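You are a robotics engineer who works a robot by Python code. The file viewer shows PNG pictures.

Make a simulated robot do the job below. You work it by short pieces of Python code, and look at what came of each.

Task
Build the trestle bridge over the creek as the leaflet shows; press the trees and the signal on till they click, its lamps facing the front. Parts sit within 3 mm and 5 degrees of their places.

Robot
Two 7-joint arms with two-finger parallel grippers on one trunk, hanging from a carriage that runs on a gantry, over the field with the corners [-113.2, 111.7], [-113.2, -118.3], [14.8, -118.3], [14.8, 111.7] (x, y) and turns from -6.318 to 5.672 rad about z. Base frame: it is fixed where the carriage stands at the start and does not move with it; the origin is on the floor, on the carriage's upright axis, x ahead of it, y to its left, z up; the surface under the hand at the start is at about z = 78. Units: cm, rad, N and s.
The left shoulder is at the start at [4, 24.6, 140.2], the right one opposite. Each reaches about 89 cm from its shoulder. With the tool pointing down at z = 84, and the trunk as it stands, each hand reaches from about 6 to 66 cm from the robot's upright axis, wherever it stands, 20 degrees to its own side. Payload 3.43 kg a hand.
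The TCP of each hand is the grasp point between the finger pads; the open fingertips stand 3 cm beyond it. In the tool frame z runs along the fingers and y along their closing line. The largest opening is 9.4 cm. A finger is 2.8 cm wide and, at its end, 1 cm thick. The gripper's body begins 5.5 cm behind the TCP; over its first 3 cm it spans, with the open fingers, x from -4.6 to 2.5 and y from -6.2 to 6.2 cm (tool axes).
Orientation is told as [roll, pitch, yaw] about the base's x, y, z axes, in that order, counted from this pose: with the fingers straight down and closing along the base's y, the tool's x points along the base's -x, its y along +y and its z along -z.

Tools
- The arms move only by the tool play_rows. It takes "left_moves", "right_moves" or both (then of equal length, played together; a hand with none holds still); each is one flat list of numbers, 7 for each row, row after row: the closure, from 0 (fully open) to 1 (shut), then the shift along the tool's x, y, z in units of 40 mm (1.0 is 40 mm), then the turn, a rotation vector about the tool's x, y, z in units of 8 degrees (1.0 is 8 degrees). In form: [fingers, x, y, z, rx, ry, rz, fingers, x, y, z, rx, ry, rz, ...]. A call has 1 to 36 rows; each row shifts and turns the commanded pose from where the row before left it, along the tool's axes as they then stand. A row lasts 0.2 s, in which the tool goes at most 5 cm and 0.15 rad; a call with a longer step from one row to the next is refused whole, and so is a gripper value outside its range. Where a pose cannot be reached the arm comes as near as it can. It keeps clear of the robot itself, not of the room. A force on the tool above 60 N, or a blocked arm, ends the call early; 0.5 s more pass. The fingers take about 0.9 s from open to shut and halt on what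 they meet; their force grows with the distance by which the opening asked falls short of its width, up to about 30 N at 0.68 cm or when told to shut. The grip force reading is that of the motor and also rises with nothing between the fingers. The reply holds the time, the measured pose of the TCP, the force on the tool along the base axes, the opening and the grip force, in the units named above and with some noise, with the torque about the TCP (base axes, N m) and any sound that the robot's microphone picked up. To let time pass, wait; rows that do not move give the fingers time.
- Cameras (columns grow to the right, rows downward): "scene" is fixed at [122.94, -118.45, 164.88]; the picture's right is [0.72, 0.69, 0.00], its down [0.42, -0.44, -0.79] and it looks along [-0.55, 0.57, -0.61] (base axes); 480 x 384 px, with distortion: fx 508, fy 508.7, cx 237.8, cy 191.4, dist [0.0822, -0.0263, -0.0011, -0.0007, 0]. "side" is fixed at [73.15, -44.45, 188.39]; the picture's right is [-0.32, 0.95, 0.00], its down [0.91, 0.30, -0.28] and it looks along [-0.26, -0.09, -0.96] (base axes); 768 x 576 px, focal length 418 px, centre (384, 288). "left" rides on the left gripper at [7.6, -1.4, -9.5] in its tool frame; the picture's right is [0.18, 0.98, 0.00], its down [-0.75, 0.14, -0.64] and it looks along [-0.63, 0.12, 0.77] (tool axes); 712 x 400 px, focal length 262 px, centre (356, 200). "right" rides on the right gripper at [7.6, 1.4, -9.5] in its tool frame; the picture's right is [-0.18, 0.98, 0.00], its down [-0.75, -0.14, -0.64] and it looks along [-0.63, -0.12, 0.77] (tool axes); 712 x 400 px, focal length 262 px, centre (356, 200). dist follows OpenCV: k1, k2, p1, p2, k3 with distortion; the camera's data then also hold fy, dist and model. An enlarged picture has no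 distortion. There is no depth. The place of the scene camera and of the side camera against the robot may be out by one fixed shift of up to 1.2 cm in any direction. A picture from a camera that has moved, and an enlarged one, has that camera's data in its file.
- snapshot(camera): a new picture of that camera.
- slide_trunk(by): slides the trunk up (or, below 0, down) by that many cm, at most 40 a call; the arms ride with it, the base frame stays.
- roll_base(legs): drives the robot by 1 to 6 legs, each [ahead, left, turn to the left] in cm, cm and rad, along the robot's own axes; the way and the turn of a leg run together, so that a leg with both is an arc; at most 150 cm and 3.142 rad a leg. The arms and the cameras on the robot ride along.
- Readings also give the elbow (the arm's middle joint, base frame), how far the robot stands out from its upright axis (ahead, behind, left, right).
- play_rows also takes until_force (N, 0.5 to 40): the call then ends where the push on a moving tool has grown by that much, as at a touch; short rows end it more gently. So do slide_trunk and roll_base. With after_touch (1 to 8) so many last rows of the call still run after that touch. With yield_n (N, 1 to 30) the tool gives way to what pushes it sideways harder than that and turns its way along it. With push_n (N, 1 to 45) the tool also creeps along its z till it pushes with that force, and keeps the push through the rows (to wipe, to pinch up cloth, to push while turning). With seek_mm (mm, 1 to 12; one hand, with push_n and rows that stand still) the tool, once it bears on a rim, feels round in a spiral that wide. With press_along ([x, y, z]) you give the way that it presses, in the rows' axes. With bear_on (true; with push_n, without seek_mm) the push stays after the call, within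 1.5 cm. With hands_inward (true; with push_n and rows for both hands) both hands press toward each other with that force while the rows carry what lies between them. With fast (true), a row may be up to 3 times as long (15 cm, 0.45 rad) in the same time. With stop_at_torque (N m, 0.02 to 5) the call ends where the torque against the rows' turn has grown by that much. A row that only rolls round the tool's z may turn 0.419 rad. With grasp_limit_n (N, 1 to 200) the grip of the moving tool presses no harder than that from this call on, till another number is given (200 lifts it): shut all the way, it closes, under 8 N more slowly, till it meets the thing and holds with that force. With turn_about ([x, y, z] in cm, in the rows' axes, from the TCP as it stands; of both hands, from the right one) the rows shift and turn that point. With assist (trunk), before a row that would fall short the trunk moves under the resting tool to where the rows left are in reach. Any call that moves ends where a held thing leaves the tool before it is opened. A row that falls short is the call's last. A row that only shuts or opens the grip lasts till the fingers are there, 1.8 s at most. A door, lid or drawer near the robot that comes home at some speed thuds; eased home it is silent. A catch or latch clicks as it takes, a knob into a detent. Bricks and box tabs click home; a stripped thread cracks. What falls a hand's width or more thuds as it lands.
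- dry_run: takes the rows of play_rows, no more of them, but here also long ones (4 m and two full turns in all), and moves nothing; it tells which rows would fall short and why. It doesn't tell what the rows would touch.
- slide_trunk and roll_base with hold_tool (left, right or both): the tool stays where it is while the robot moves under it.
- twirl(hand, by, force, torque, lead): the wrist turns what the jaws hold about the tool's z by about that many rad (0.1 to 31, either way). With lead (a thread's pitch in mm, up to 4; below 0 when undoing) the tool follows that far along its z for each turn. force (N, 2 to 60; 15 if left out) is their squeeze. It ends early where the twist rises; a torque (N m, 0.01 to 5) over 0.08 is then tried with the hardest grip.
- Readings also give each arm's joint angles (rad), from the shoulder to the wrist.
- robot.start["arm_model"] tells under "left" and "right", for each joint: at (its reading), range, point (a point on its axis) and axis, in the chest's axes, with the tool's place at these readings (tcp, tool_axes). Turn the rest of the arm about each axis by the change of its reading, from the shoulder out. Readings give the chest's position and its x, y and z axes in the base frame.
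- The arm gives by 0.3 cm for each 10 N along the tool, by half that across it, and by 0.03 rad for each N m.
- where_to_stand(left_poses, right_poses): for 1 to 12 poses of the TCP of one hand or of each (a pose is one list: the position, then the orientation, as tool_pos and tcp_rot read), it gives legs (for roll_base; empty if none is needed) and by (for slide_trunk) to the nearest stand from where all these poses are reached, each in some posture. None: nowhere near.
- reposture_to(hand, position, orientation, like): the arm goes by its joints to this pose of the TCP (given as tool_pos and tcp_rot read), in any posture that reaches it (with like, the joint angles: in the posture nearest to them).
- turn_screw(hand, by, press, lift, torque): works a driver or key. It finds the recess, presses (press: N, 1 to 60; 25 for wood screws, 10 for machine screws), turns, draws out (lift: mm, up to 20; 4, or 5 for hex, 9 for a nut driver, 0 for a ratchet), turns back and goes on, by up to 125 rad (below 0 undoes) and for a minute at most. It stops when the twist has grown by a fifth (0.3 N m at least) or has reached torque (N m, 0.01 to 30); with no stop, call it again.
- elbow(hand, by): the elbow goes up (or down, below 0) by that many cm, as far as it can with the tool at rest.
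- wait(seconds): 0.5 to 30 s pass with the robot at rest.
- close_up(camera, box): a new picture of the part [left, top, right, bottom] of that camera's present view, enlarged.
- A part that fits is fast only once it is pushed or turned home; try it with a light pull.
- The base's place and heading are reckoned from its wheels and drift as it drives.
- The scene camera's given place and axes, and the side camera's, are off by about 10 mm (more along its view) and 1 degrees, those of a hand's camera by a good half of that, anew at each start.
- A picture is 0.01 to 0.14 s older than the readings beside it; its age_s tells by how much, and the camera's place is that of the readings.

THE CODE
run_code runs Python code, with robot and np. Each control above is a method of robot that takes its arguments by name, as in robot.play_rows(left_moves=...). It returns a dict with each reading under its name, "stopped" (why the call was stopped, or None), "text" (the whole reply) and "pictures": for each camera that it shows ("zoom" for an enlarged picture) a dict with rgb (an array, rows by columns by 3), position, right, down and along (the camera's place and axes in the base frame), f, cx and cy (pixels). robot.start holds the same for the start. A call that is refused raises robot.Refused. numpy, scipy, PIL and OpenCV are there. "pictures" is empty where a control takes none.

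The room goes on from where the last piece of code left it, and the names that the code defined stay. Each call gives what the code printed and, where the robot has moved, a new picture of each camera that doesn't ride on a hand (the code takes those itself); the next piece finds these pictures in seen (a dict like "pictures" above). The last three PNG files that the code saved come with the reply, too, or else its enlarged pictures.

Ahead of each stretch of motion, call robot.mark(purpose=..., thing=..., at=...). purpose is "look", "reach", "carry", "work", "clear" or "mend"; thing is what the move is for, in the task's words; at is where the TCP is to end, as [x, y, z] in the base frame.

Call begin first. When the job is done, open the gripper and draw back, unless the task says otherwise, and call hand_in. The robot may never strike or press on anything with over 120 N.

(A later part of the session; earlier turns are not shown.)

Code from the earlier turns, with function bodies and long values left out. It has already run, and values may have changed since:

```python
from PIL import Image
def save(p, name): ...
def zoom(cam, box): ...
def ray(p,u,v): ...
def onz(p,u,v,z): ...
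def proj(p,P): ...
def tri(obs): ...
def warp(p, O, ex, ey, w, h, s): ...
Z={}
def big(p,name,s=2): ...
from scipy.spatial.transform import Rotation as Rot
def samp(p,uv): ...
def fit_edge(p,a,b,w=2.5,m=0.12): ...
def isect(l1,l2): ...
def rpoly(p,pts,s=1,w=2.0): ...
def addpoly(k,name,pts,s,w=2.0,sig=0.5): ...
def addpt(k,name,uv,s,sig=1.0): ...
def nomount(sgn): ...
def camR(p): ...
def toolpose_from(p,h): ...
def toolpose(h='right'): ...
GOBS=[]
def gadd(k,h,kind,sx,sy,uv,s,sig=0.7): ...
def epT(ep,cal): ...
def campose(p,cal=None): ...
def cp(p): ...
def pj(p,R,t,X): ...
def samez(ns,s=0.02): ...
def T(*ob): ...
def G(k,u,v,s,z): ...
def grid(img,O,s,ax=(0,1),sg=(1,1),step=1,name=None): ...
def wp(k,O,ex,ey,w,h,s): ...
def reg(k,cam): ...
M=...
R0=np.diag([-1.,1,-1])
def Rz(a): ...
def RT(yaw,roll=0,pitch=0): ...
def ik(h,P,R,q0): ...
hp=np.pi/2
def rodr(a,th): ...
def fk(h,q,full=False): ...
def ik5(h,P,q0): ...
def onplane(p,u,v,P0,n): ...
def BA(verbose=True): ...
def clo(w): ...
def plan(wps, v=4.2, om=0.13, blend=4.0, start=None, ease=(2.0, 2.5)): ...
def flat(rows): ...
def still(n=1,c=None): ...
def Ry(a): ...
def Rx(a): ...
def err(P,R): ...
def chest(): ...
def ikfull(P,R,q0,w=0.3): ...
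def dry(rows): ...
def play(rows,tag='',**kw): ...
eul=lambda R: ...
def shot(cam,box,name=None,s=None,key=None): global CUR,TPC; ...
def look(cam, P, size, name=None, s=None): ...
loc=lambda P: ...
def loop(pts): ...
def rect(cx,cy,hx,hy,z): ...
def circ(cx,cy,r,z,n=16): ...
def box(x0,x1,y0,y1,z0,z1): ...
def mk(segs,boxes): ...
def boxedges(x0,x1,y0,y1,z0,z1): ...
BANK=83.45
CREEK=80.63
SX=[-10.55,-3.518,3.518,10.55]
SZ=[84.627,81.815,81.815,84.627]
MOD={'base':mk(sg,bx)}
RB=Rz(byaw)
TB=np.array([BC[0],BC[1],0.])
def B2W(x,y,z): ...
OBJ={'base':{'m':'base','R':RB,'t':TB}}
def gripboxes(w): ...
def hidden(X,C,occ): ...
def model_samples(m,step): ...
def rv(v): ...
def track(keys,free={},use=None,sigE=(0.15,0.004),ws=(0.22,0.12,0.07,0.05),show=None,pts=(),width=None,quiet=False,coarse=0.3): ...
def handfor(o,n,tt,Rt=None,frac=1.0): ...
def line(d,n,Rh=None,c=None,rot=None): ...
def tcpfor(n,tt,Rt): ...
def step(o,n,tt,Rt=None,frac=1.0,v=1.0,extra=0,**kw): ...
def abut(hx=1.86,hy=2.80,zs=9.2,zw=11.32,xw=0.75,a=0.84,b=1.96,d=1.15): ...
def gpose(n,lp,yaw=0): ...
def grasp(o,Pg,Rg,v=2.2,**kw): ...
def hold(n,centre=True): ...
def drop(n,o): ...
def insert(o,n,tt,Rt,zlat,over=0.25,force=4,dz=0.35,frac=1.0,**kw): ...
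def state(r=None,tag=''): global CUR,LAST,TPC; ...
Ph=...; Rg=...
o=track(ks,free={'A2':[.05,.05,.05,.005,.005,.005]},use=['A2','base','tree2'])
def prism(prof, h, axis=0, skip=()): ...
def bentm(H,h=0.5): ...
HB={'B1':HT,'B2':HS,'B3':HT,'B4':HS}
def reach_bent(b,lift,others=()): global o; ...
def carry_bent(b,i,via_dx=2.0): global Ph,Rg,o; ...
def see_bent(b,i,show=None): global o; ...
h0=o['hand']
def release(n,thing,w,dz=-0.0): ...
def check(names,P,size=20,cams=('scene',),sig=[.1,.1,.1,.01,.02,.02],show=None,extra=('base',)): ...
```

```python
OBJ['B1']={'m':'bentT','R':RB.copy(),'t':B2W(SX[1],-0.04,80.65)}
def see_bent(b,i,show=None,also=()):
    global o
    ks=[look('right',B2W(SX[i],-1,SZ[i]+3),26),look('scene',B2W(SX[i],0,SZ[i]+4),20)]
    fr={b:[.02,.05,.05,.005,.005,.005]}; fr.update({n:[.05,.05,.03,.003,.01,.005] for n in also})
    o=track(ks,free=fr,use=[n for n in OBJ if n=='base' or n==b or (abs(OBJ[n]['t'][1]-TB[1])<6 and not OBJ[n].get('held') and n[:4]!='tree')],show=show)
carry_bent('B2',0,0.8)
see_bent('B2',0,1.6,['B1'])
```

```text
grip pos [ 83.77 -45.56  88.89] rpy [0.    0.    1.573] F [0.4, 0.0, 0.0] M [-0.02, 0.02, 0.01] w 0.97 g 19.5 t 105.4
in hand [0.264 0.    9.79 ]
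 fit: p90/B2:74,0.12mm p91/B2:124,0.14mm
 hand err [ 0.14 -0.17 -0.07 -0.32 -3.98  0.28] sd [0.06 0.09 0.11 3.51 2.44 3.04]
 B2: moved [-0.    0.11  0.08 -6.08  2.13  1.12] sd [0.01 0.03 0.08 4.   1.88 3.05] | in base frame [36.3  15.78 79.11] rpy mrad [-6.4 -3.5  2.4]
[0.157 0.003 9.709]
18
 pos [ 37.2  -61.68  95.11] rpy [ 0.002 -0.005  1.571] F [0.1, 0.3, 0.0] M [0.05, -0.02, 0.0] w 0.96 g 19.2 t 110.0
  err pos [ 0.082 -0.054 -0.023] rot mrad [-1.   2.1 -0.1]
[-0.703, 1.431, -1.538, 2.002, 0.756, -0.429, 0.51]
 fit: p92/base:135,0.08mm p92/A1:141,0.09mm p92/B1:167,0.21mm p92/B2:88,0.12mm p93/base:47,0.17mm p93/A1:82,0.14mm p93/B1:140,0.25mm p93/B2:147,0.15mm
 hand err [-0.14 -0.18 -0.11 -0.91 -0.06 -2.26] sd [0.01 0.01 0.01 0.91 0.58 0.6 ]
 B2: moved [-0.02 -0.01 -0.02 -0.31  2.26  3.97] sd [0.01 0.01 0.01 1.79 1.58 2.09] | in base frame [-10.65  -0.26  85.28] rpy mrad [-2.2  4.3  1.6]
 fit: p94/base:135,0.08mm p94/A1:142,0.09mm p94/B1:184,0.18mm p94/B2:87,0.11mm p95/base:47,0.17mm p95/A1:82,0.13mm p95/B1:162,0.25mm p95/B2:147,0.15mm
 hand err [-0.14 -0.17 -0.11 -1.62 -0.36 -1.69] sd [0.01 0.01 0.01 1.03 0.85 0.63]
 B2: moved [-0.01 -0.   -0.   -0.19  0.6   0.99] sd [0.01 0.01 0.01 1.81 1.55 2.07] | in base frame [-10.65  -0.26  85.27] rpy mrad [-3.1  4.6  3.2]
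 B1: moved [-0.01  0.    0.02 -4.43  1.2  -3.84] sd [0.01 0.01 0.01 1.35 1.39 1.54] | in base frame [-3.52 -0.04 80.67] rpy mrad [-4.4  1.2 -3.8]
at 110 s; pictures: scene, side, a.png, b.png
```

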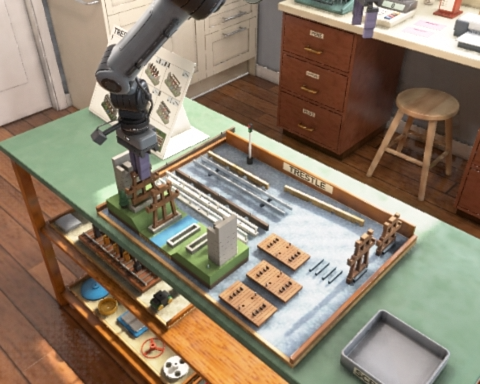

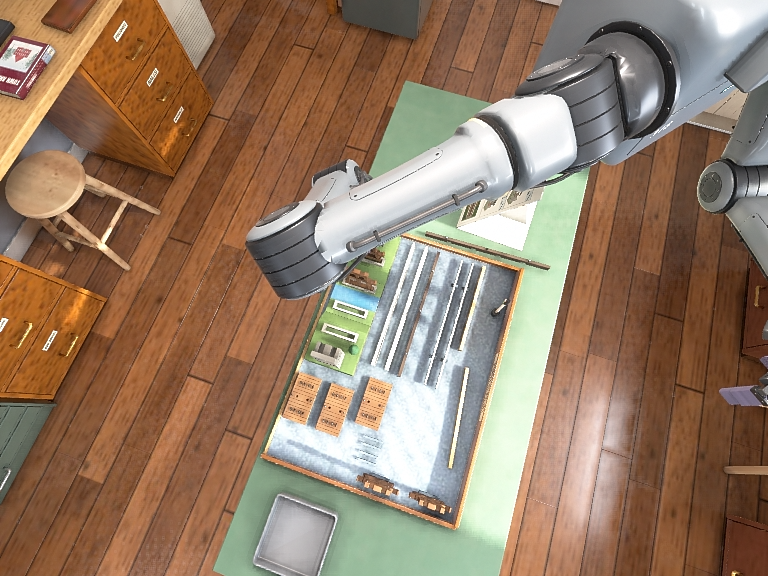

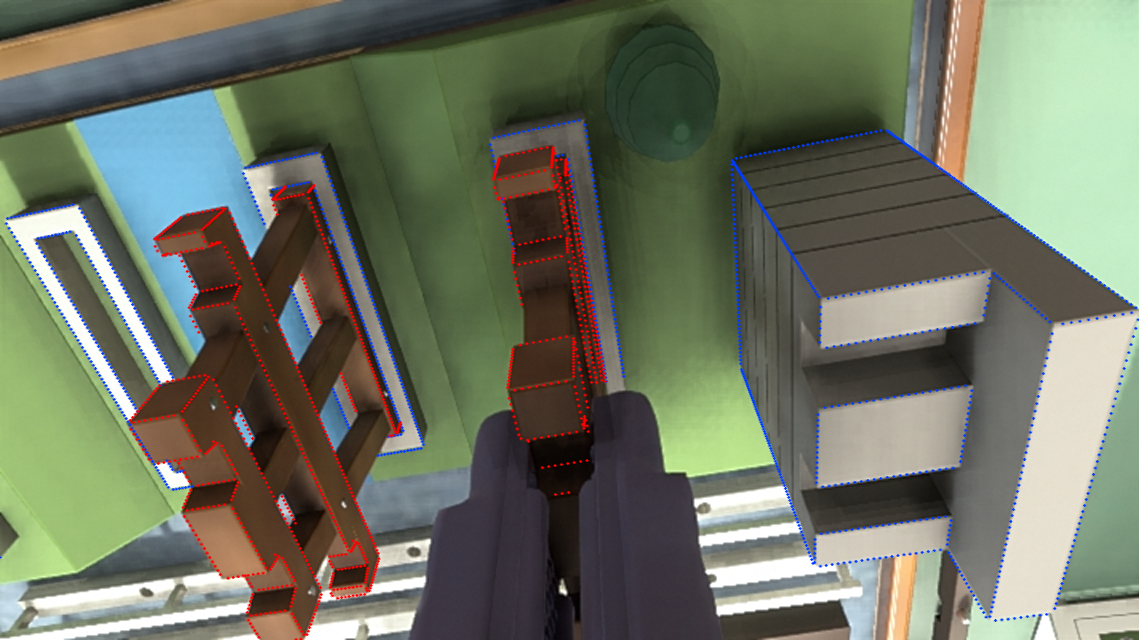

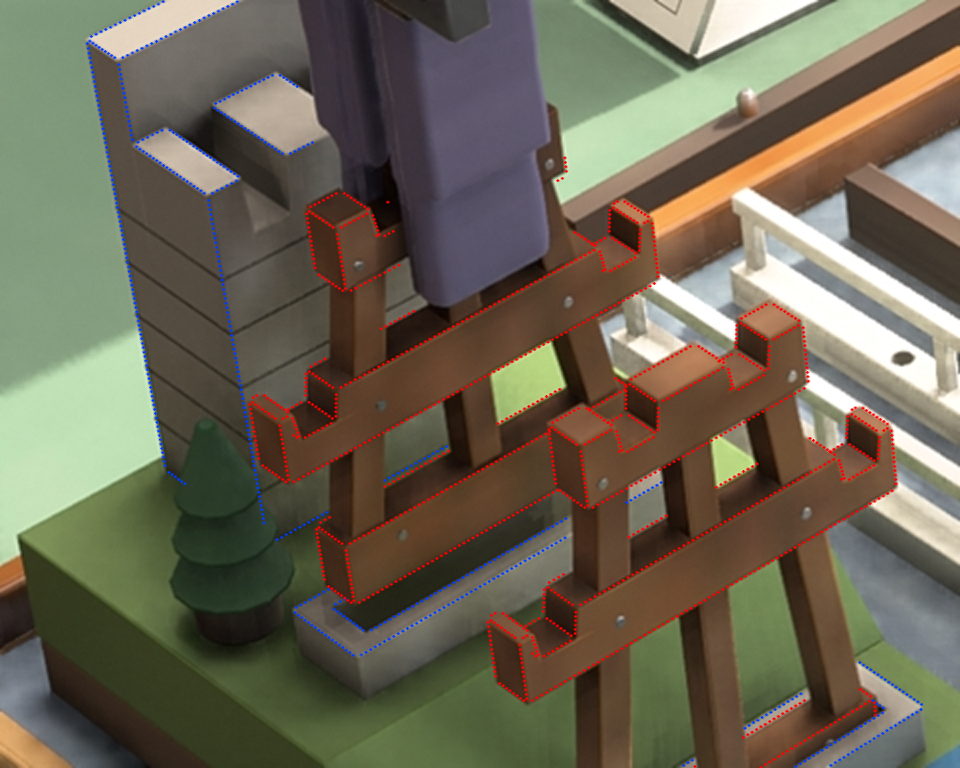

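```python
def insert(o,n,tt,Rt,zlat,over=0.25,force=4,dz=0.35,frac=0.8,gain=0.85,**kw):
    tt=np.array(tt,float); c=o[n][0]; aim=c+(tt-c)*gain; P,R=handfor(o,n,[aim[0],aim[1],zlat],Rt,frac)
    rows=plan([(P,R)],start=o['hand'],v=1.0,om=0.02,ease=(1,1)); d=zlat-tt[2]+over
    rows+=line([0,0,-d],int(np.ceil(d/dz)),R); print('  aim',np.round((aim-TB)@RB,2)[:2])
    return play(rows,'insert',until_force=force,**kw)
insert(o,'B2',B2W(SX[0],-0.01,BANK),RB,SZ[0]+0.35,force=3.5)
see_bent('B2',0,1.2)
```

```text
aim [-10.57  -0.05]
insert pos [ 37.19 -61.53  93.25] rpy [ 0.001 -0.003  1.571] F [0.2, -0.2, 1.5] M [-0.03, -0.03, -0.03] w 0.96 g 19.5 t 112.1 | stopped in row 7 (right hand): the force on the tool changed by as much as was asked; the commanded pose now l
 fit: p96/base:130,0.07mm p96/A1:129,0.08mm p96/B1:182,0.18mm p96/B2:84,0.14mm p97/base:55,0.20mm p97/A1:77,0.15mm p97/B1:162,0.25mm p97/B2:126,0.16mm
 hand err [-0.13 -0.08 -0.07  0.16 -1.43 -1.06] sd [0.01 0.01 0.01 0.91 0.56 0.6 ]
 B2: moved [ 0.   -0.   -0.01 -0.42 -1.81  1.95] sd [0.01 0.01 0.01 1.96 1.82 2.2 ] | in base frame [-10.63  -0.02  83.44] rpy mrad [-4.   0.9  6. ]
at 112 s; pictures: scene, side, a.png, b.png
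```

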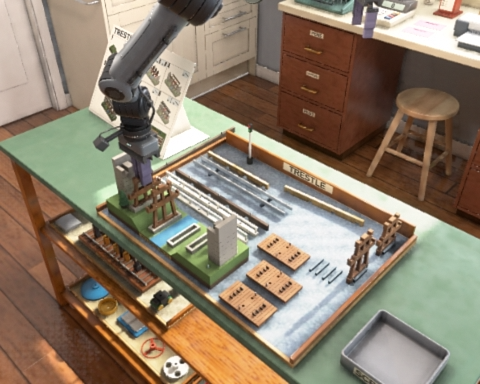

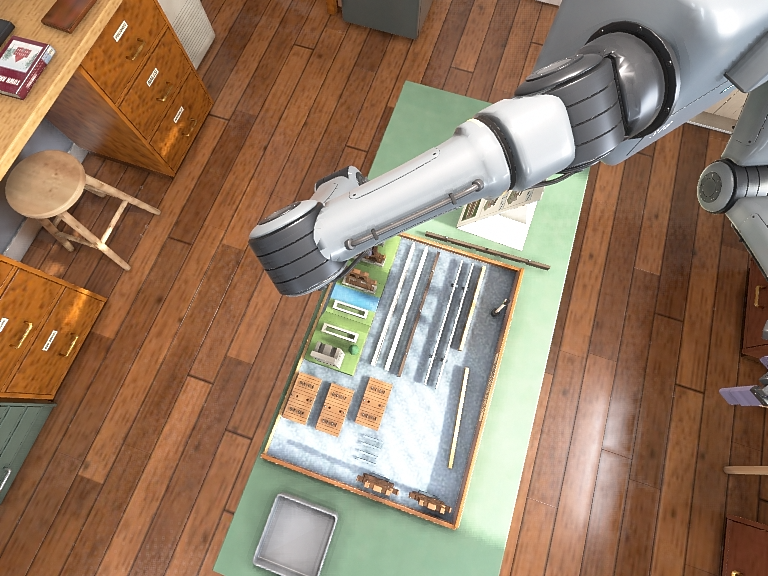

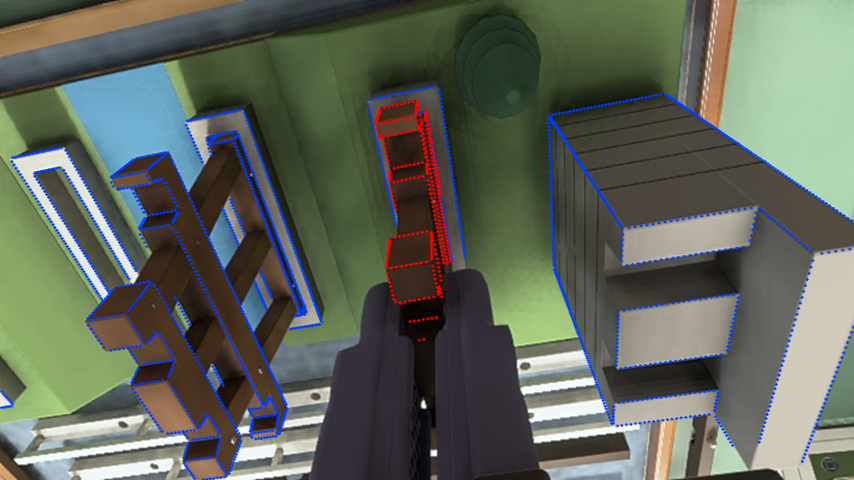

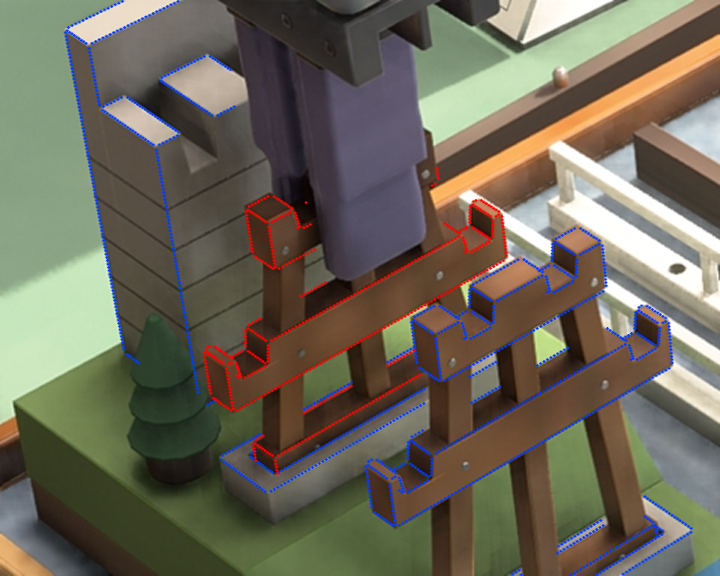

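```python
release('B2','bent',2.5)
reach_bent('B3',6.0)
if np.linalg.norm(OBJ['B3']['t'][:2]-[87.73,-41.62])<0.15 and np.linalg.norm(o['hand'][0]-o['rep'][0])<0.45:
    carry_bent('B3',2,1.5)
    see_bent('B3',2,1.6,['B1'])
```

```text
open pos [ 37.11 -61.41  93.19] rpy [ 0.    -0.003  1.571] F [0.1, 0.7, -0.9] M [-0.01, 0.01, 0.01] w 2.45 g 0.0 t 112.9
17
 pos [ 87.72 -42.    95.1 ] rpy [-0.002  0.001  1.568] F [0.6, -0.5, -1.1] M [-0.04, 0.0, -0.01] w 2.45 g 0.1 t 116.8
  err pos [-0.005 -0.374  0.154] rot mrad [-1.3 -2.2 -5.6]
[0.18, 1.161, -0.4, 0.913, -1.162, -0.199, 0.316]
 fit: p98/B3:143,0.12mm p99/B3:146,0.15mm
 hand err [ 0.12  0.02 -0.07  2.25 -4.57  0.27] sd [0.02 0.03 0.04 3.1  1.45 2.09]
 B3: moved [ 0.01 -0.01 -0.   -0.   -0.7   0.45] sd [0.01 0.02 0.02 0.   1.09 1.44] | in base frame [40.11 20.03 79.12] rpy mrad [-0.  -1.2  1.7]
grip pos [ 87.73 -41.57  91.67] rpy [0.002 0.004 1.577] F [0.0, 0.1, -0.2] M [0.01, 0.0, 0.02] w 0.96 g 19.6 t 120.1
in hand [ 0.004  0.    12.556]
 fit: p100/B3:80,0.12mm p101/B3:123,0.12mm
 hand err [ 0.08 -0.13 -0.01 -0.45 -4.18 -0.53] sd [0.05 0.09 0.1  3.46 1.91 2.94]
 B3: moved [-0.08  0.1  -0.01 -4.48  9.87  5.16] sd [0.01 0.04 0.07 3.9  1.49 2.92] | in base frame [40.11 19.99 79.1 ] rpy mrad [-4.9  4.5  6.3]
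[-0.092  0.085 12.568]
16
 pos [ 51.05 -61.8   95.19] rpy [-0.003  0.     1.568] F [-0.2, -0.4, -0.1] M [-0.02, 0.02, 0.02] w 0.95 g 19.5 t 123.7
  err pos [-0.14  0.01  0.01] rot mrad [-0.3  3.9 -2.1]
[-0.585, 1.679, -1.414, 1.93, 0.443, -0.237, 0.805]
 fit: p102/base:158,0.06mm p102/A2:26,0.12mm p102/B1:162,0.18mm p102/B3:97,0.15mm p103/base:148,0.06mm p103/A2:63,0.10mm p103/B1:106,0.33mm p103/B2:20,0.18mm p103/B3:148,0.17mm
 hand err [ 0.03 -0.1  -0.03  1.2   2.25 -0.34] sd [0.01 0.01 0.01 1.09 0.75 0.58]
 B3: moved [ 0.03  0.01 -0.11 -1.57 -2.14  3.25] sd [0.01 0.01 0.01 1.57 1.07 1.88] | in base frame [ 3.36 -0.06 82.49] rpy mrad [-0.6  4.   0.8]
 fit: p104/base:158,0.07mm p104/A2:25,0.08mm p104/B1:168,0.15mm p104/B3:96,0.14mm p105/base:148,0.06mm p105/A2:63,0.10mm p105/B1:106,0.22mm p105/B2:20,0.18mm p105/B3:151,0.13mm
 hand err [-0.   -0.09 -0.03  0.59 -0.61 -0.54] sd [0.02 0.01 0.01 1.23 1.18 0.69]
 B3: moved [ 0.01  0.01 -0.02 -0.27 -0.73  1.25] sd [0.01 0.01 0.02 1.58 1.09 1.88] | in base frame [ 3.36 -0.06 82.46] rpy mrad [-1.5  0.4  1.8]
 B1: moved [ 0.05  0.   -0.03 -1.42 -7.7   2.88] sd [0.01 0.02 0.01 1.61 1.5  1.66] | in base frame [-3.48 -0.04 80.64] rpy mrad [-5.9 -6.5 -0.9]
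at 124 s; pictures: scene, side, a.png, b.png
```

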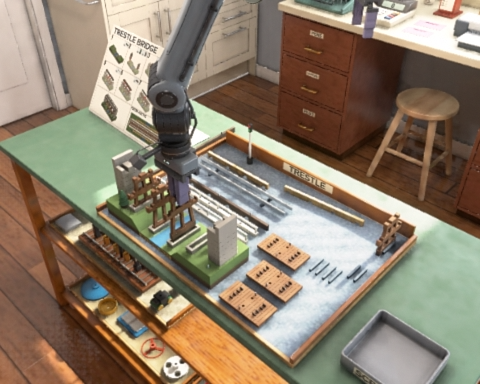

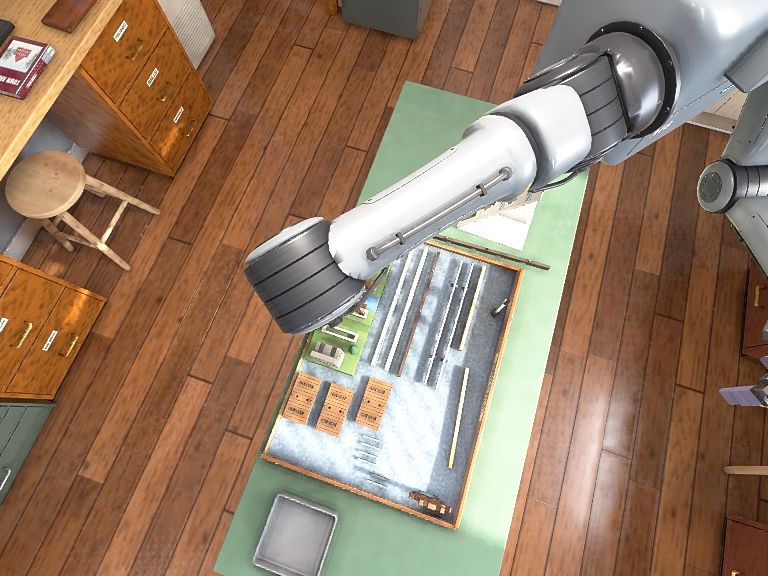

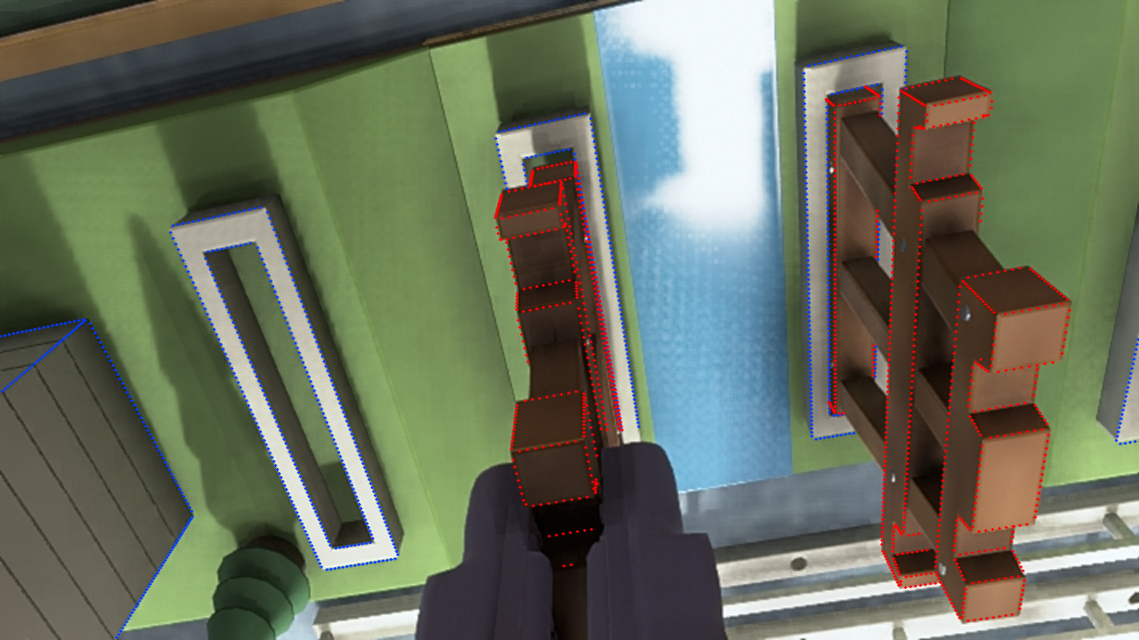

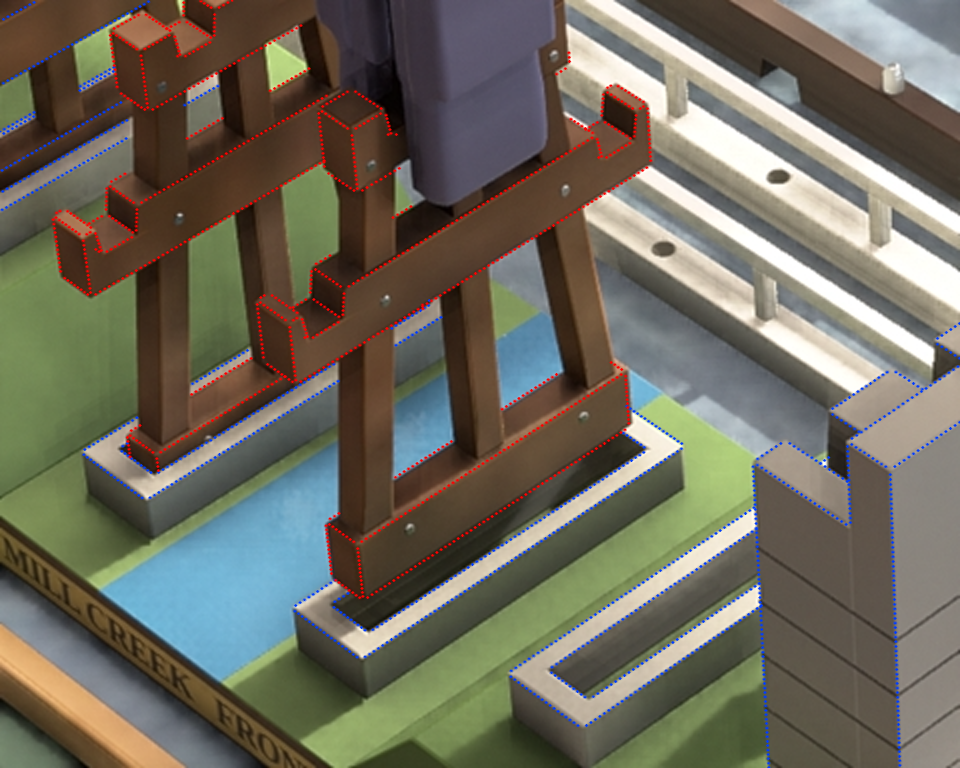

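```python
insert(o,'B3',B2W(SX[2],-0.01,CREEK),RB,SZ[2]+0.35,force=3.5,gain=0.95)
see_bent('B3',2,1.0)
```

```text
aim [ 3.51 -0.01]
insert pos [ 51.2  -61.67  93.35] rpy [0.    0.    1.568] F [-1.0, 0.9, 0.4] M [0.0, 0.04, 0.01] w 0.95 g 20.1 t 125.9 | stopped in row 7 (right hand): the force on the tool changed by as much as was asked; the commanded pose now l
 fit: p106/base:163,0.07mm p106/A2:28,0.14mm p106/B1:165,0.14mm p106/B3:88,0.15mm p107/base:147,0.07mm p107/A2:63,0.10mm p107/B1:113,0.22mm p107/B2:19,0.19mm p107/B3:129,0.09mm
 hand err [ 0.02 -0.23 -0.02  0.29 -2.8  -1.03] sd [0.01 0.01 0.01 1.14 0.75 0.59]
 B3: moved [-0.01 -0.   -0.01 -0.22  1.38  0.4 ] sd [0.01 0.02 0.01 1.77 1.25 1.89] | in base frame [ 3.52 -0.07 80.62] rpy mrad [-2.2  2.5  2. ]
at 126 s; pictures: scene, side, a.png, b.png
```

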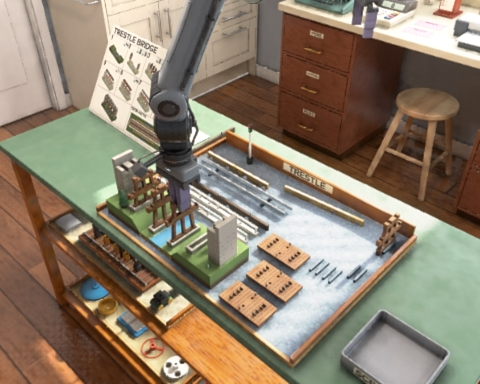

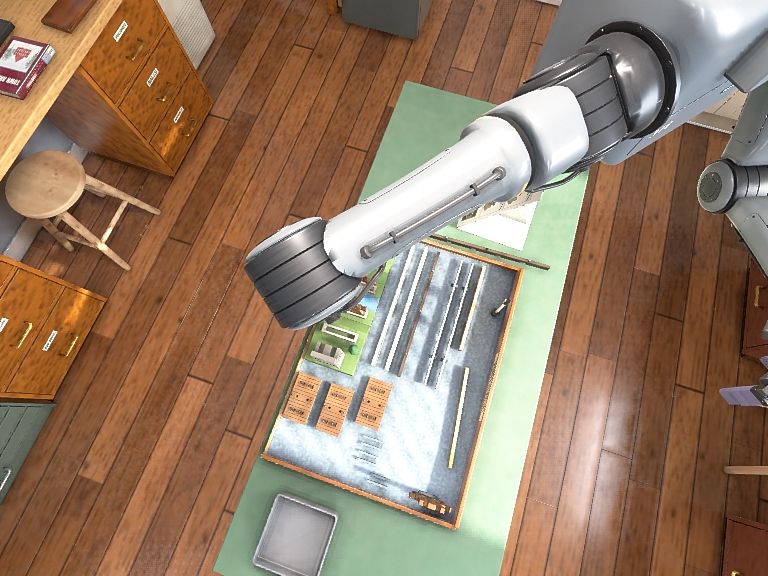

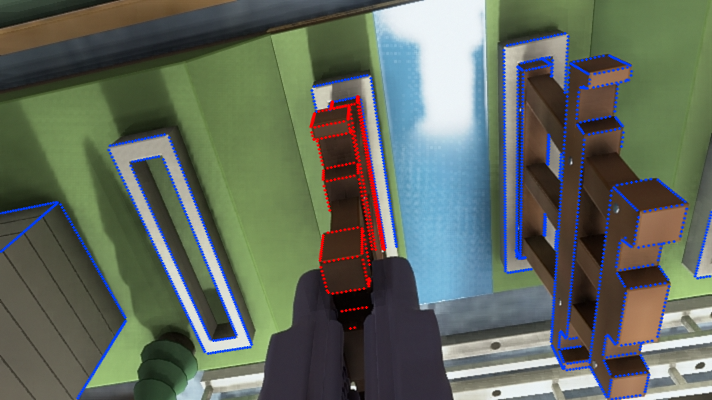

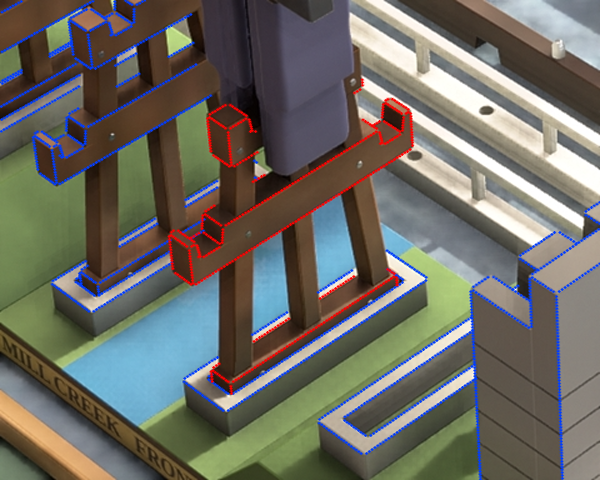

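```python
def carry_bent(b,i,via_dx=2.0,via_y=-48.5):
    global o,Ph,Rg
    Pg,Rg=gpose(b,[0,0,HB[b]+0.6],hp)
    grasp(o,Pg,Rg,v=1.8); hold(b)
    ks=[look('right',CUR[0]+[0,0,-5],18),look('scene',CUR[0]+[0,0,-5],20)]
    o=track(ks,free={b:[.03,.15,.15,.01,.01,.01]},use=[b],show=1.3); print(OBJ[b]['t'])
    if abs(LAST['right_grip_width']-0.98)>0.15: print('odd width'); return
    Ph,Rg=tcpfor(b,B2W(SX[i],0.1,SZ[i]+0.8),RB); dz=Ph[2]-(SZ[i]+0.8)
    robot.mark(purpose='carry',thing='bent',at=(Ph-[0,0,2]).round(1).tolist())
    rows=plan([(CUR[0]+[0,0,8.8],),([Ph[0]+via_dx,via_y,88.5+dz],Rg),([Ph[0],Ph[1],max(85.8,SZ[i]+2.8)+dz],),(Ph,)],blend=[4,4,1.6]); print(len(rows))
    play(rows); err(Ph,Rg); print(LAST['right_joint angles'])
release('B3','bent',2.5)
reach_bent('B4',6.0)
if np.linalg.norm(OBJ['B4']['t'][:2]-[87.72,-29.37])<0.15 and np.linalg.norm(o['hand'][0]-o['rep'][0])<0.45:
    carry_bent('B4',3,-0.3,-44)
    see_bent('B4',3,1.6,['B3'])
```

```text
open pos [ 51.3  -61.76  93.4 ] rpy [-0.006 -0.003  1.568] F [-0.1, -0.3, 0.6] M [-0.01, 0.01, 0.0] w 2.48 g 0.0 t 126.6
16
 pos [ 87.71 -29.38  92.14] rpy [0.002 0.002 1.567] F [-0.3, 0.0, 0.5] M [-0.02, 0.05, 0.02] w 2.48 g 0.1 t 130.2
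  err pos [-0.006 -0.006 -0.016] rot mrad [-1.6  1.6 -3.9]
[0.529, 0.941, -0.625, 0.756, -1.168, -0.358, 0.36]
 fit: p108/B4:164,0.10mm p109/B4:146,0.15mm
 hand err [ 0.03 -0.03 -0.08  2.   -4.83  1.02] sd [0.02 0.03 0.04 3.1  1.78 1.94]
 B4: moved [ 0.01  0.01  0.   -0.   -1.52  0.65] sd [0.01 0.02 0.02 0.   1.43 1.44] | in base frame [40.11 32.3  79.14] rpy mrad [-0.  -2.1 -0.1]
grip pos [ 87.67 -29.29  88.85] rpy [-0.003 -0.001  1.579] F [-0.9, -0.3, 0.7] M [-0.03, 0.0, 0.01] w 0.97 g 19.5 t 132.9
in hand [0.076 0.    9.713]
 fit: p110/B4:78,0.12mm p111/B4:110,0.10mm
 hand err [ 0.04 -0.06  0.02  0.41  0.77  1.27] sd [0.05 0.1  0.1  3.53 2.42 3.  ]
 B4: moved [-0.01  0.06  0.03  3.13  0.21  2.79] sd [0.01 0.03 0.08 4.22 1.88 3.01] | in base frame [40.09 32.3  79.19] rpy mrad [ 3.5 -1.1  3.9]
[0.018 0.007 9.682]
17
 pos [ 58.02 -61.47  95.42] rpy [0.003 0.003 1.568] F [-0.1, -0.4, -0.4] M [0.01, -0.02, -0.02] w 0.96 g 19.3 t 136.7
  err pos [-0.196  0.094  0.312] rot mrad [-0.9  3.7 -7.7]
[-0.611, 1.754, -1.267, 1.838, 0.311, -0.105, 0.918]
 fit: p112/base:119,0.09mm p112/A2:118,0.07mm p112/B1:25,0.11mm p112/B3:168,0.16mm p112/B4:83,0.13mm p113/base:81,0.06mm p113/A2:110,0.13mm p113/B1:57,0.16mm p113/B3:135,0.24mm p113/B4:133,0.18mm
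 hand err [ 0.18 -0.2  -0.03  1.07 -1.02  0.75] sd [0.01 0.01 0.01 0.93 0.78 0.67]
 B4: moved [-0.   -0.01 -0.09 -4.22 -0.24  4.68] sd [0.01 0.01 0.02 1.95 1.67 2.02] | in base frame [10.5  -0.02 85.61] rpy mrad [-4.1  2.4 -2.3]
 B3: moved [ 0.04  0.    0.03 -1.84 -6.49 -0.96] sd [0.01 0.02 0.01 1.55 1.33 1.68] | in base frame [ 3.56 -0.07 80.65] rpy mrad [-4.  -4.   1.1]
at 137 s; pictures: scene, side, a.png, b.png
```

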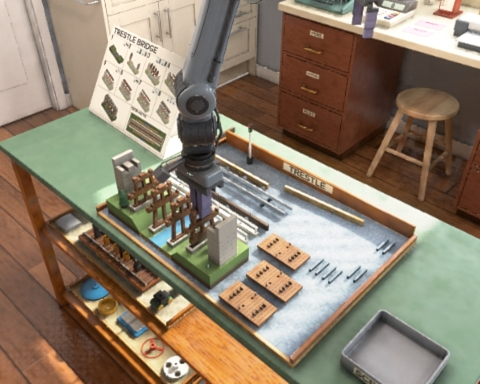

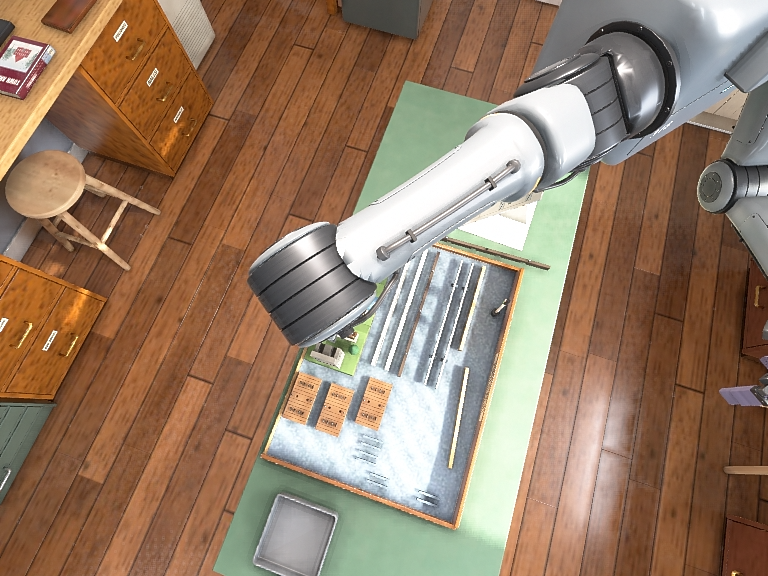

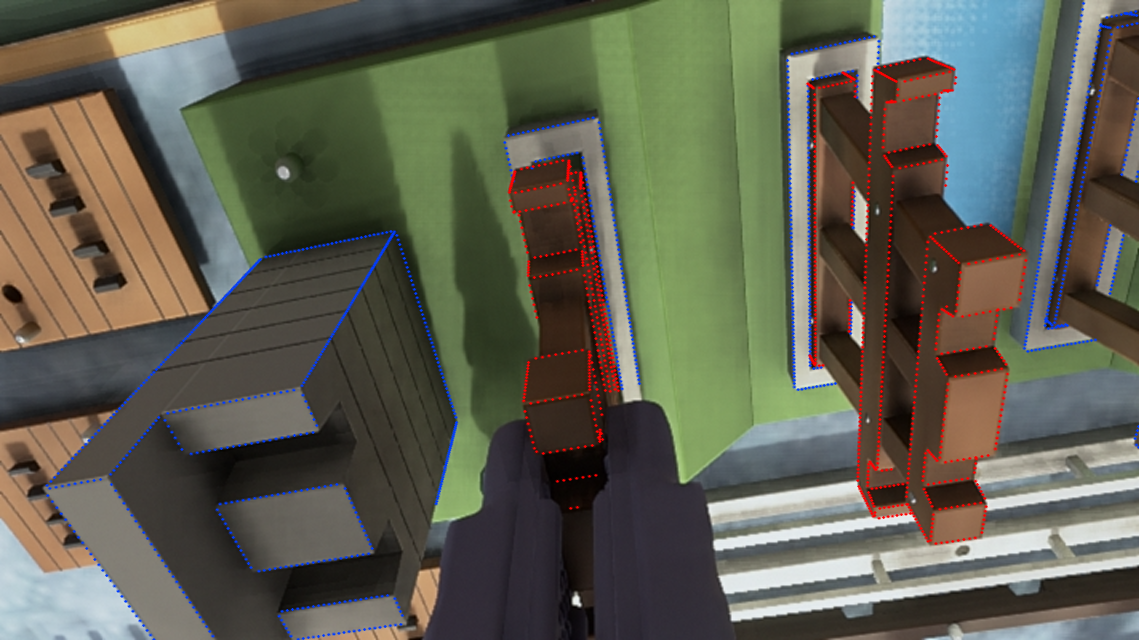

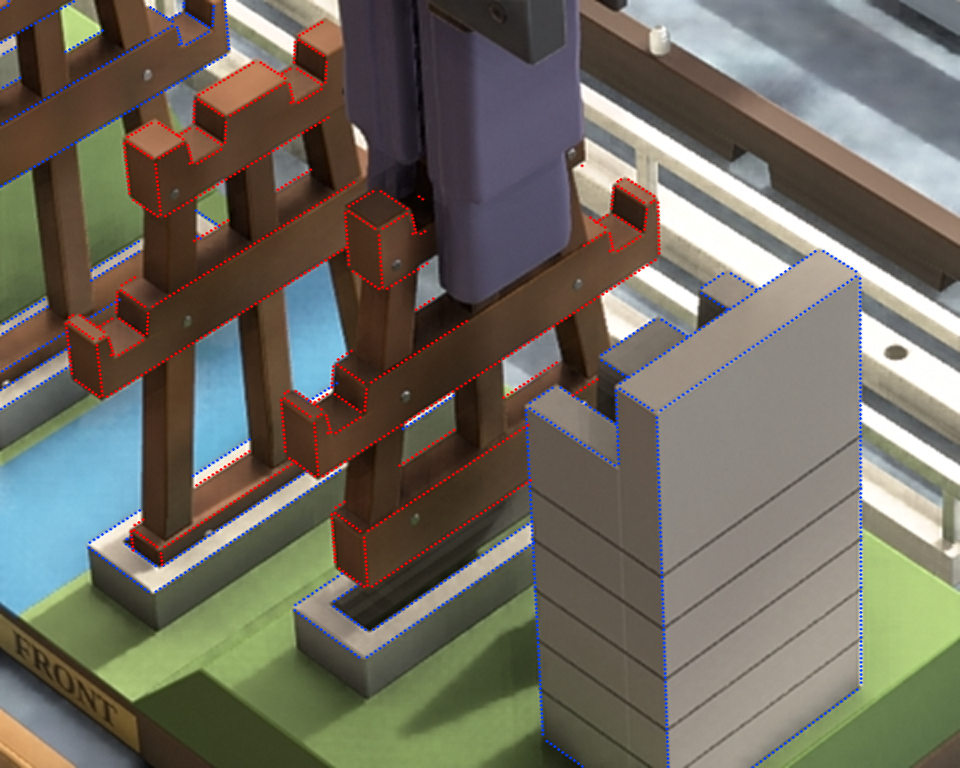

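```python
insert(o,'B4',B2W(SX[3],-0.02,BANK),RB,SZ[3]+0.45,force=3.5,gain=0.95)
see_bent('B4',3)
MM={k:[T(*ob)[0] for ob in v] for k,v in M.items()}
for k,v in MM.items(): print(k,np.round(v,2).tolist())
a=MM['girt1 -x'][0]; b=MM['girt1 +x'][0]; ex=(b-a)*[1,1,0]; ex/=np.linalg.norm(ex)
i1=grid(wp('c4',[a[0]-0.5*ex[0],a[1]-0.5*ex[1],81.6],ex,[0,0,-1],25,3,75),[-0.5,0,81.6],75,(0,2),(1,-1),0.5)
a=MM['str1 -x'][0]; b=MM['str1 +x'][0]; ex=(b-a)*[1,1,0]; ex/=np.linalg.norm(ex)
i2=grid(wp('c7',[a[0]-0.5*ex[0],a[1]-0.5*ex[1],81.6],ex,[0,0,-1],25,3,75),[-0.5,0,81.6],75,(0,2),(1,-1),0.5)
i3=grid(wp('c8',[a[0]+11*ex[0],a[1]+11*ex[1],81.6],ex,[0,0,-1],25,3,75),[11,0,81.6],75,(0,2),(1,-1),0.5)
Image.fromarray(np.vstack([np.array(i) for i in (i1,i2,i3)])).save('a.png')
```

```text
aim [10.55 -0.02]
insert pos [ 58.15 -61.51  93.28] rpy [ 0.001 -0.001  1.572] F [0.0, 0.8, 0.6] M [0.05, -0.03, -0.01] w 0.96 g 19.8 t 139.0 | stopped in row 8 (right hand): the force on the tool changed by as much as was asked; the commanded pose now l
 fit: p114/base:121,0.10mm p114/A2:113,0.09mm p114/B1:30,0.13mm p114/B3:169,0.19mm p114/B4:78,0.12mm p115/base:85,0.06mm p115/A2:110,0.13mm p115/B1:56,0.17mm p115/B3:136,0.23mm p115/B4:108,0.15mm
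 hand err [ 0.01 -0.18 -0.03  1.36 -0.76 -0.07] sd [0.01 0.01 0.01 0.88 0.52 0.55]
 B4: moved [-0.   -0.01 -0.04 -3.34  0.22  3.65] sd [0.01 0.01 0.01 2.13 1.89 2.19] | in base frame [10.48 -0.   83.42] rpy mrad [-3.   0.6  3.9]
str1 -x [[28.12, -44.83, 80.75], [28.15, -44.08, 80.8]]
str1 +x [[63.31, -44.85, 80.91], [63.32, -44.07, 80.88]]
str1 pegs [[34.15, -44.54, 81.59], [45.81, -44.51, 81.59], [57.41, -44.5, 81.6]]
str2 -y [[22.8, -49.59, 79.64], [23.56, -49.57, 79.6]]
str2 +y [[21.94, -14.51, 79.68], [22.66, -14.47, 79.6]]
str2 pegs [[23.02, -43.68, 80.33], [22.73, -32.06, 80.33], [22.49, -20.46, 80.4]]
girt1 -x [[28.14, -31.96, 80.8], [28.16, -31.24, 80.88]]
girt1 +x [[52.13, -32.06, 80.92], [52.11, -31.29, 80.91]]
girt2 -x [[55.89, -29.27, 80.88], [55.77, -28.45, 80.87]]
girt2 +x [[79.65, -26.94, 80.84], [79.58, -26.14, 80.88]]
rail1 [[28.2, -37.81, 80.8], [63.19, -37.8, 80.89]]
rail2 [[28.22, -34.8, 80.81], [63.18, -34.79, 80.92]]
hr1 top [[28.2, -51.63, 82.04], [62.67, -51.54, 81.97]]
hr2 top [[28.23, -48.02, 82.05], [62.7, -47.94, 82.03]]
hr1 base+x [[62.77, -52.06, 80.01], [62.69, -51.03, 79.89]]
hr2 base+x [[62.72, -48.47, 79.97], [62.71, -47.45, 79.96]]
D3 pegs [[71.51, -50.8, 81.38], [71.49, -45.78, 81.37]]
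D3 holes [[71.51, -49.69, 80.5], [71.51, -46.87, 80.48]]
D3 chairs [[68.19, -49.87, 80.98], [68.16, -48.86, 81.01], [68.18, -47.68, 80.99], [68.17, -46.64, 81.02]]
A1 seat [[74.07, -36.72, 88.27], [79.13, -34.36, 88.33], [75.87, -35.89, 88.29], [77.38, -35.15, 88.27]]
trayback [[26.74, -21.92, 83.4]]
at 139 s; pictures: scene, side, a.png
```

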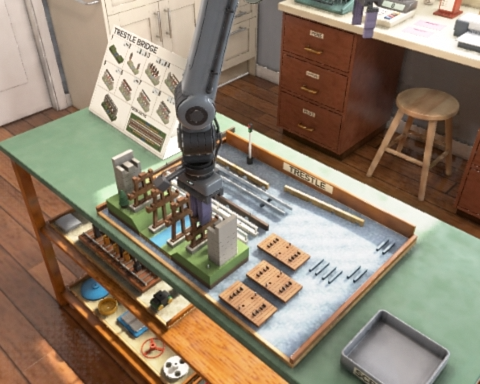

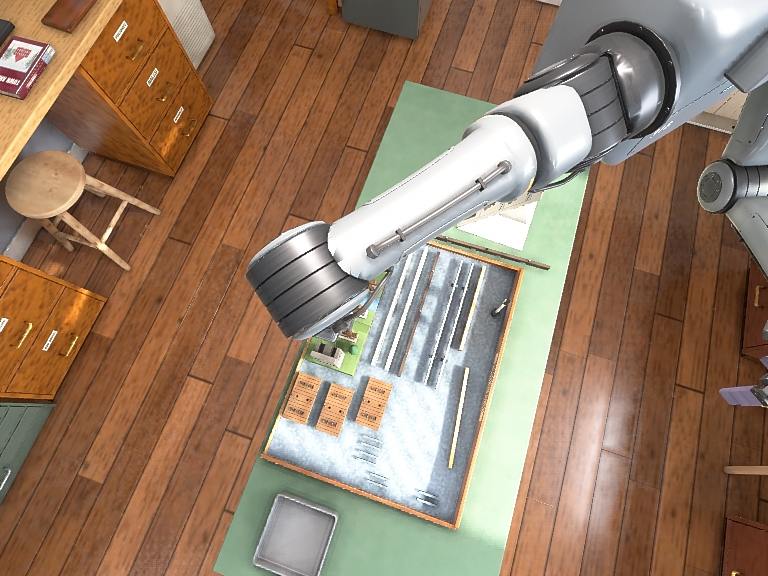

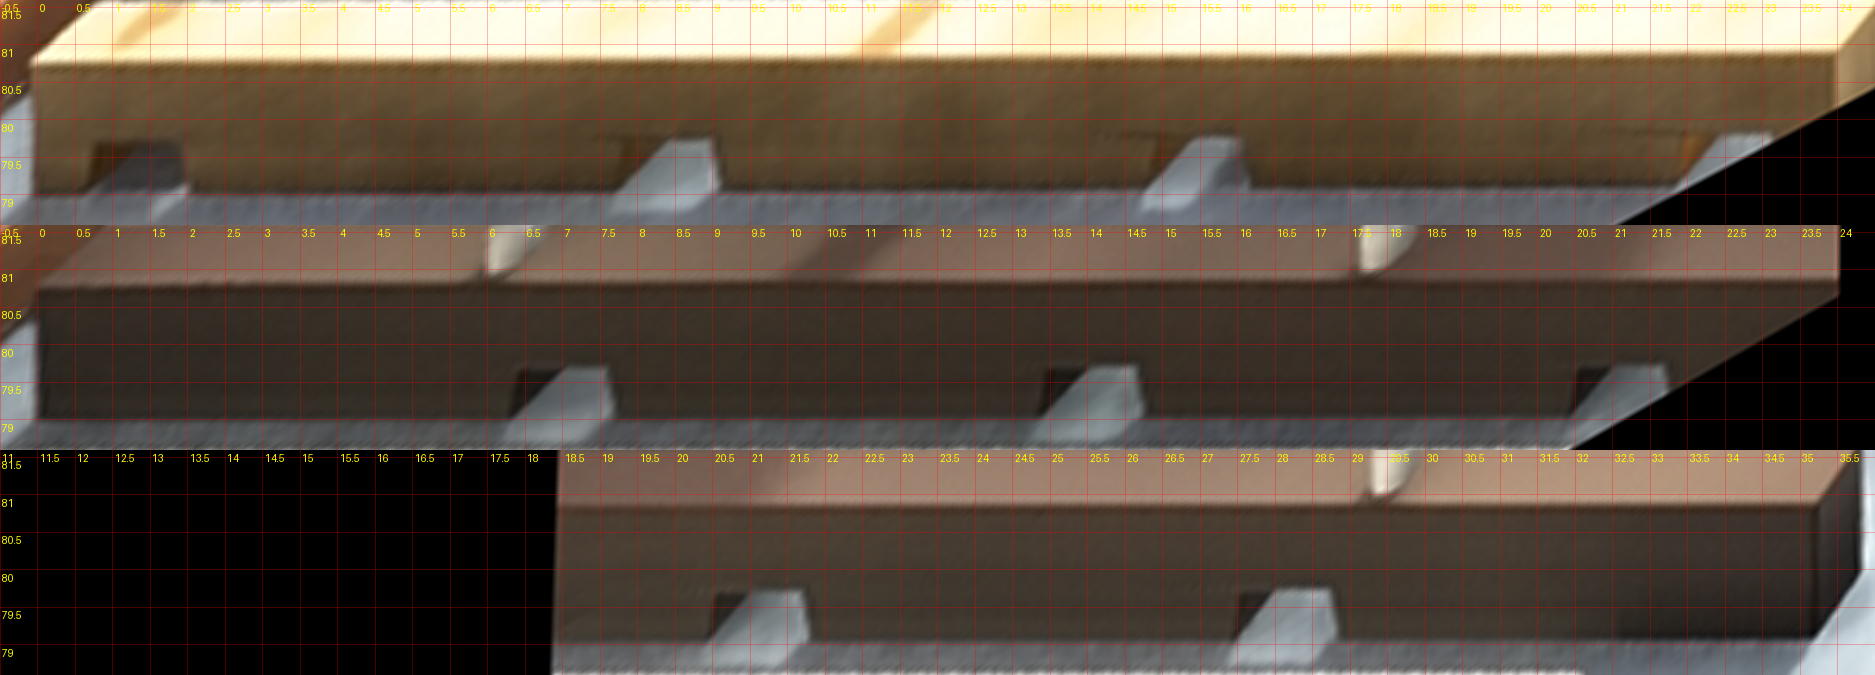

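```python
def beam(hl,hw=0.385,H=1.8,pegs=()):
    prof=[(-hl,0),(-hl,H),(hl,H),(hl,0)]; bx=[box(-hl,hl,-hw,hw,.72,H)]; xs=[hl]
    for x in SX[::-1]: prof+=[(x+.72,0),(x+.61,.72),(x-.61,.72),(x-.72,0)]; bx.append(box(x+.66,xs[-1],-hw,hw,0,1)); xs.append(x-.66)
    bx.append(box(-hl,xs[-1],-hw,hw,0,1)); bx+=[box(p-.27,p+.27,-.27,.27,H,H+.75) for p in pegs]
    return mk(prism(prof,hw,1),bx)
MOD['girt']=beam(12.0); MOD['str']=beam(17.59,pegs=(-11.63,0,11.63)); MOD['abut']=abut(d=1.5)
for n,m,ka_,kb_ in (('G1','girt','girt1 -x','girt1 +x'),('G2','girt','girt2 -x','girt2 +x'),('S1','str','str1 -x','str1 +x'),('S2','str','str2 -y','str2 +y')):
    a=np.mean(MM[ka_],0); b=np.mean(MM[kb_],0); OBJ[n]={'m':m,'R':Rz(np.arctan2(*(b-a)[1::-1])),'t':(a+b)/2-[0,0,1.8]}
keep=dict(OBJ)
for n in list(OBJ):
    if n not in ('G1','G2','S1','S2'): del OBJ[n]
for k_ in ('s3','s7','s5','c4','c7','c8','c3'): Z[k_]['tp']={'right':(np.array([0,0,200.]),R0)}  if k_ not in [g[0] for g in GOBS] else Z[k_]['tp']
o2=track(['s3','s7','c7','c8','s5','c4','c3'],free={n:[.1,.1,.1,0,0.003,.005] for n in OBJ},show=1.6,coarse=0,ws=(.08,.06,.05))
keep.update(OBJ); OBJ.clear(); OBJ.update(keep)
release('B4','bent',2.4)
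def reach_beam(n,thing,lift,bias=(0,0,0),yaw=0,w=2.3,zg=0.38,hov=3.0,via=None,others=(),lx=0.0):
    global o
    Pg,Rg=gpose(n,[lx,0,zg+3.0],yaw); Ph=Pg+[0,0,hov]+np.array(bias)
    robot.mark(purpose='reach',thing=thing,at=Pg.round(1).tolist())
    zt=CUR[0][2]+lift; d=Ph[:2]-CUR[0][:2]; L=np.linalg.norm(d)
    mid=via if via is not None else [*(CUR[0][:2]+d*min(0.55,12/L)),zt]
    rows=plan([([CUR[0][0],CUR[0][1],zt],),(mid,),(Ph+[0,0,4.5],Rg,clo(w)),(Ph,)],blend=[2.0,5,2.2],om=0.145); print(len(rows))
    play(rows); err(Ph,Rg); print(LAST['right_joint angles'])
    c=OBJ[n]['t']; ex=OBJ[n]['R'][:,0]
    ks=[look('right',c-CUR[1][:,0]*-2+[0,0,1],26),look('scene',c-ex*6+[0,0,1],22),look('scene',c+ex*6+[0,0,1],22)]
    o=track(ks,free={n:[.03,.03,.02,0,0,.003]},use=[n,*others],show=1.3)
reach_beam('G2','side brace',6)
```

```text
fit: s3/G1:134,0.16mm s3/S1:214,0.17mm s3/S2:205,0.15mm s7/G1:74,0.10mm s7/G2:63,0.21mm s7/S1:149,0.16mm c7/G1:71,0.12mm c7/S1:130,0.14mm c7/S2:145,0.13mm c8/G1:52,0.17mm c8/G2:53,0.16mm c8/S1:103,0.12mm s5/G2:112,0.17mm c4/G1:141,0.18mm c4/G2:5,0.32mm c4/S1:6,0.14mm c4/S2:72,0.16mm c3/G2:131,0.22mm
 hand err [0. 0. 0. 0. 0. 0.] sd [0.15 0.15 0.15 4.   4.   4.  ]
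 G1: moved [-0.06  0.01 -0.02 -0.   -1.08  3.04] sd [0.01 0.   0.01 0.   0.79 0.5 ] | in base frame [-7.55 30.1  79.06] rpy mrad [-0.  -1.1 -1.5]
 G2: moved [ 0.01 -0.    0.01 -0.   -1.74 -1.7 ] sd [0.01 0.   0.01 0.   0.97 0.6 ] | in base frame [20.11 33.99 79.08] rpy mrad [ 0.  -1.7 94.1]
 S1: moved [-0.01  0.01 -0.01  0.   -0.64  1.07] sd [0.01 0.   0.01 0.   0.55 0.25] | in base frame [-1.93 17.27 79.03] rpy mrad [-0.  -0.6 -0.5]
 S2: moved [-0.02 -0.01  0.05 -0.   -0.58  0.3 ] sd [0.01 0.01 0.01 0.   0.81 0.61] | in base frame [-24.88  29.69  77.88] rpy mrad [  -0.    -0.6 1594.8]
open pos [ 58.11 -61.75  93.32] rpy [-0.001 -0.001  1.571] F [-0.1, 0.1, -0.3] M [0.02, -0.03, -0.02] w 2.48 g 0.0 t 139.8
18
 pos [ 67.67 -27.42  85.34] rpy [0.001 0.007 0.096] F [-0.3, -0.3, -0.7] M [-0.03, 0.01, 0.01] w 2.34 g 0.1 t 143.6
  err pos [-0.052  0.284 -0.127] rot mrad [0.5 7.1 0.4]
[0.021, 0.997, -0.618, 1.475, -0.935, -0.513, 2.293]
 fit: p116/G2:77,0.11mm p117/G2:100,0.20mm p118/G2:106,0.16mm
 hand err [-0.02 -0.13 -0.2   0.5   0.26 -0.86] sd [0.08 0.03 0.11 3.44 3.93 1.35]
 G2: moved [-0.02  0.01  0.01 -0.   -0.    0.07] sd [0.01 0.02 0.02 0.   0.   0.76] | in base frame [20.09 33.99 79.09] rpy mrad [ 0.  -1.7 94.2]
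at 144 s; pictures: scene, side, a.png, b.png, c.png
```

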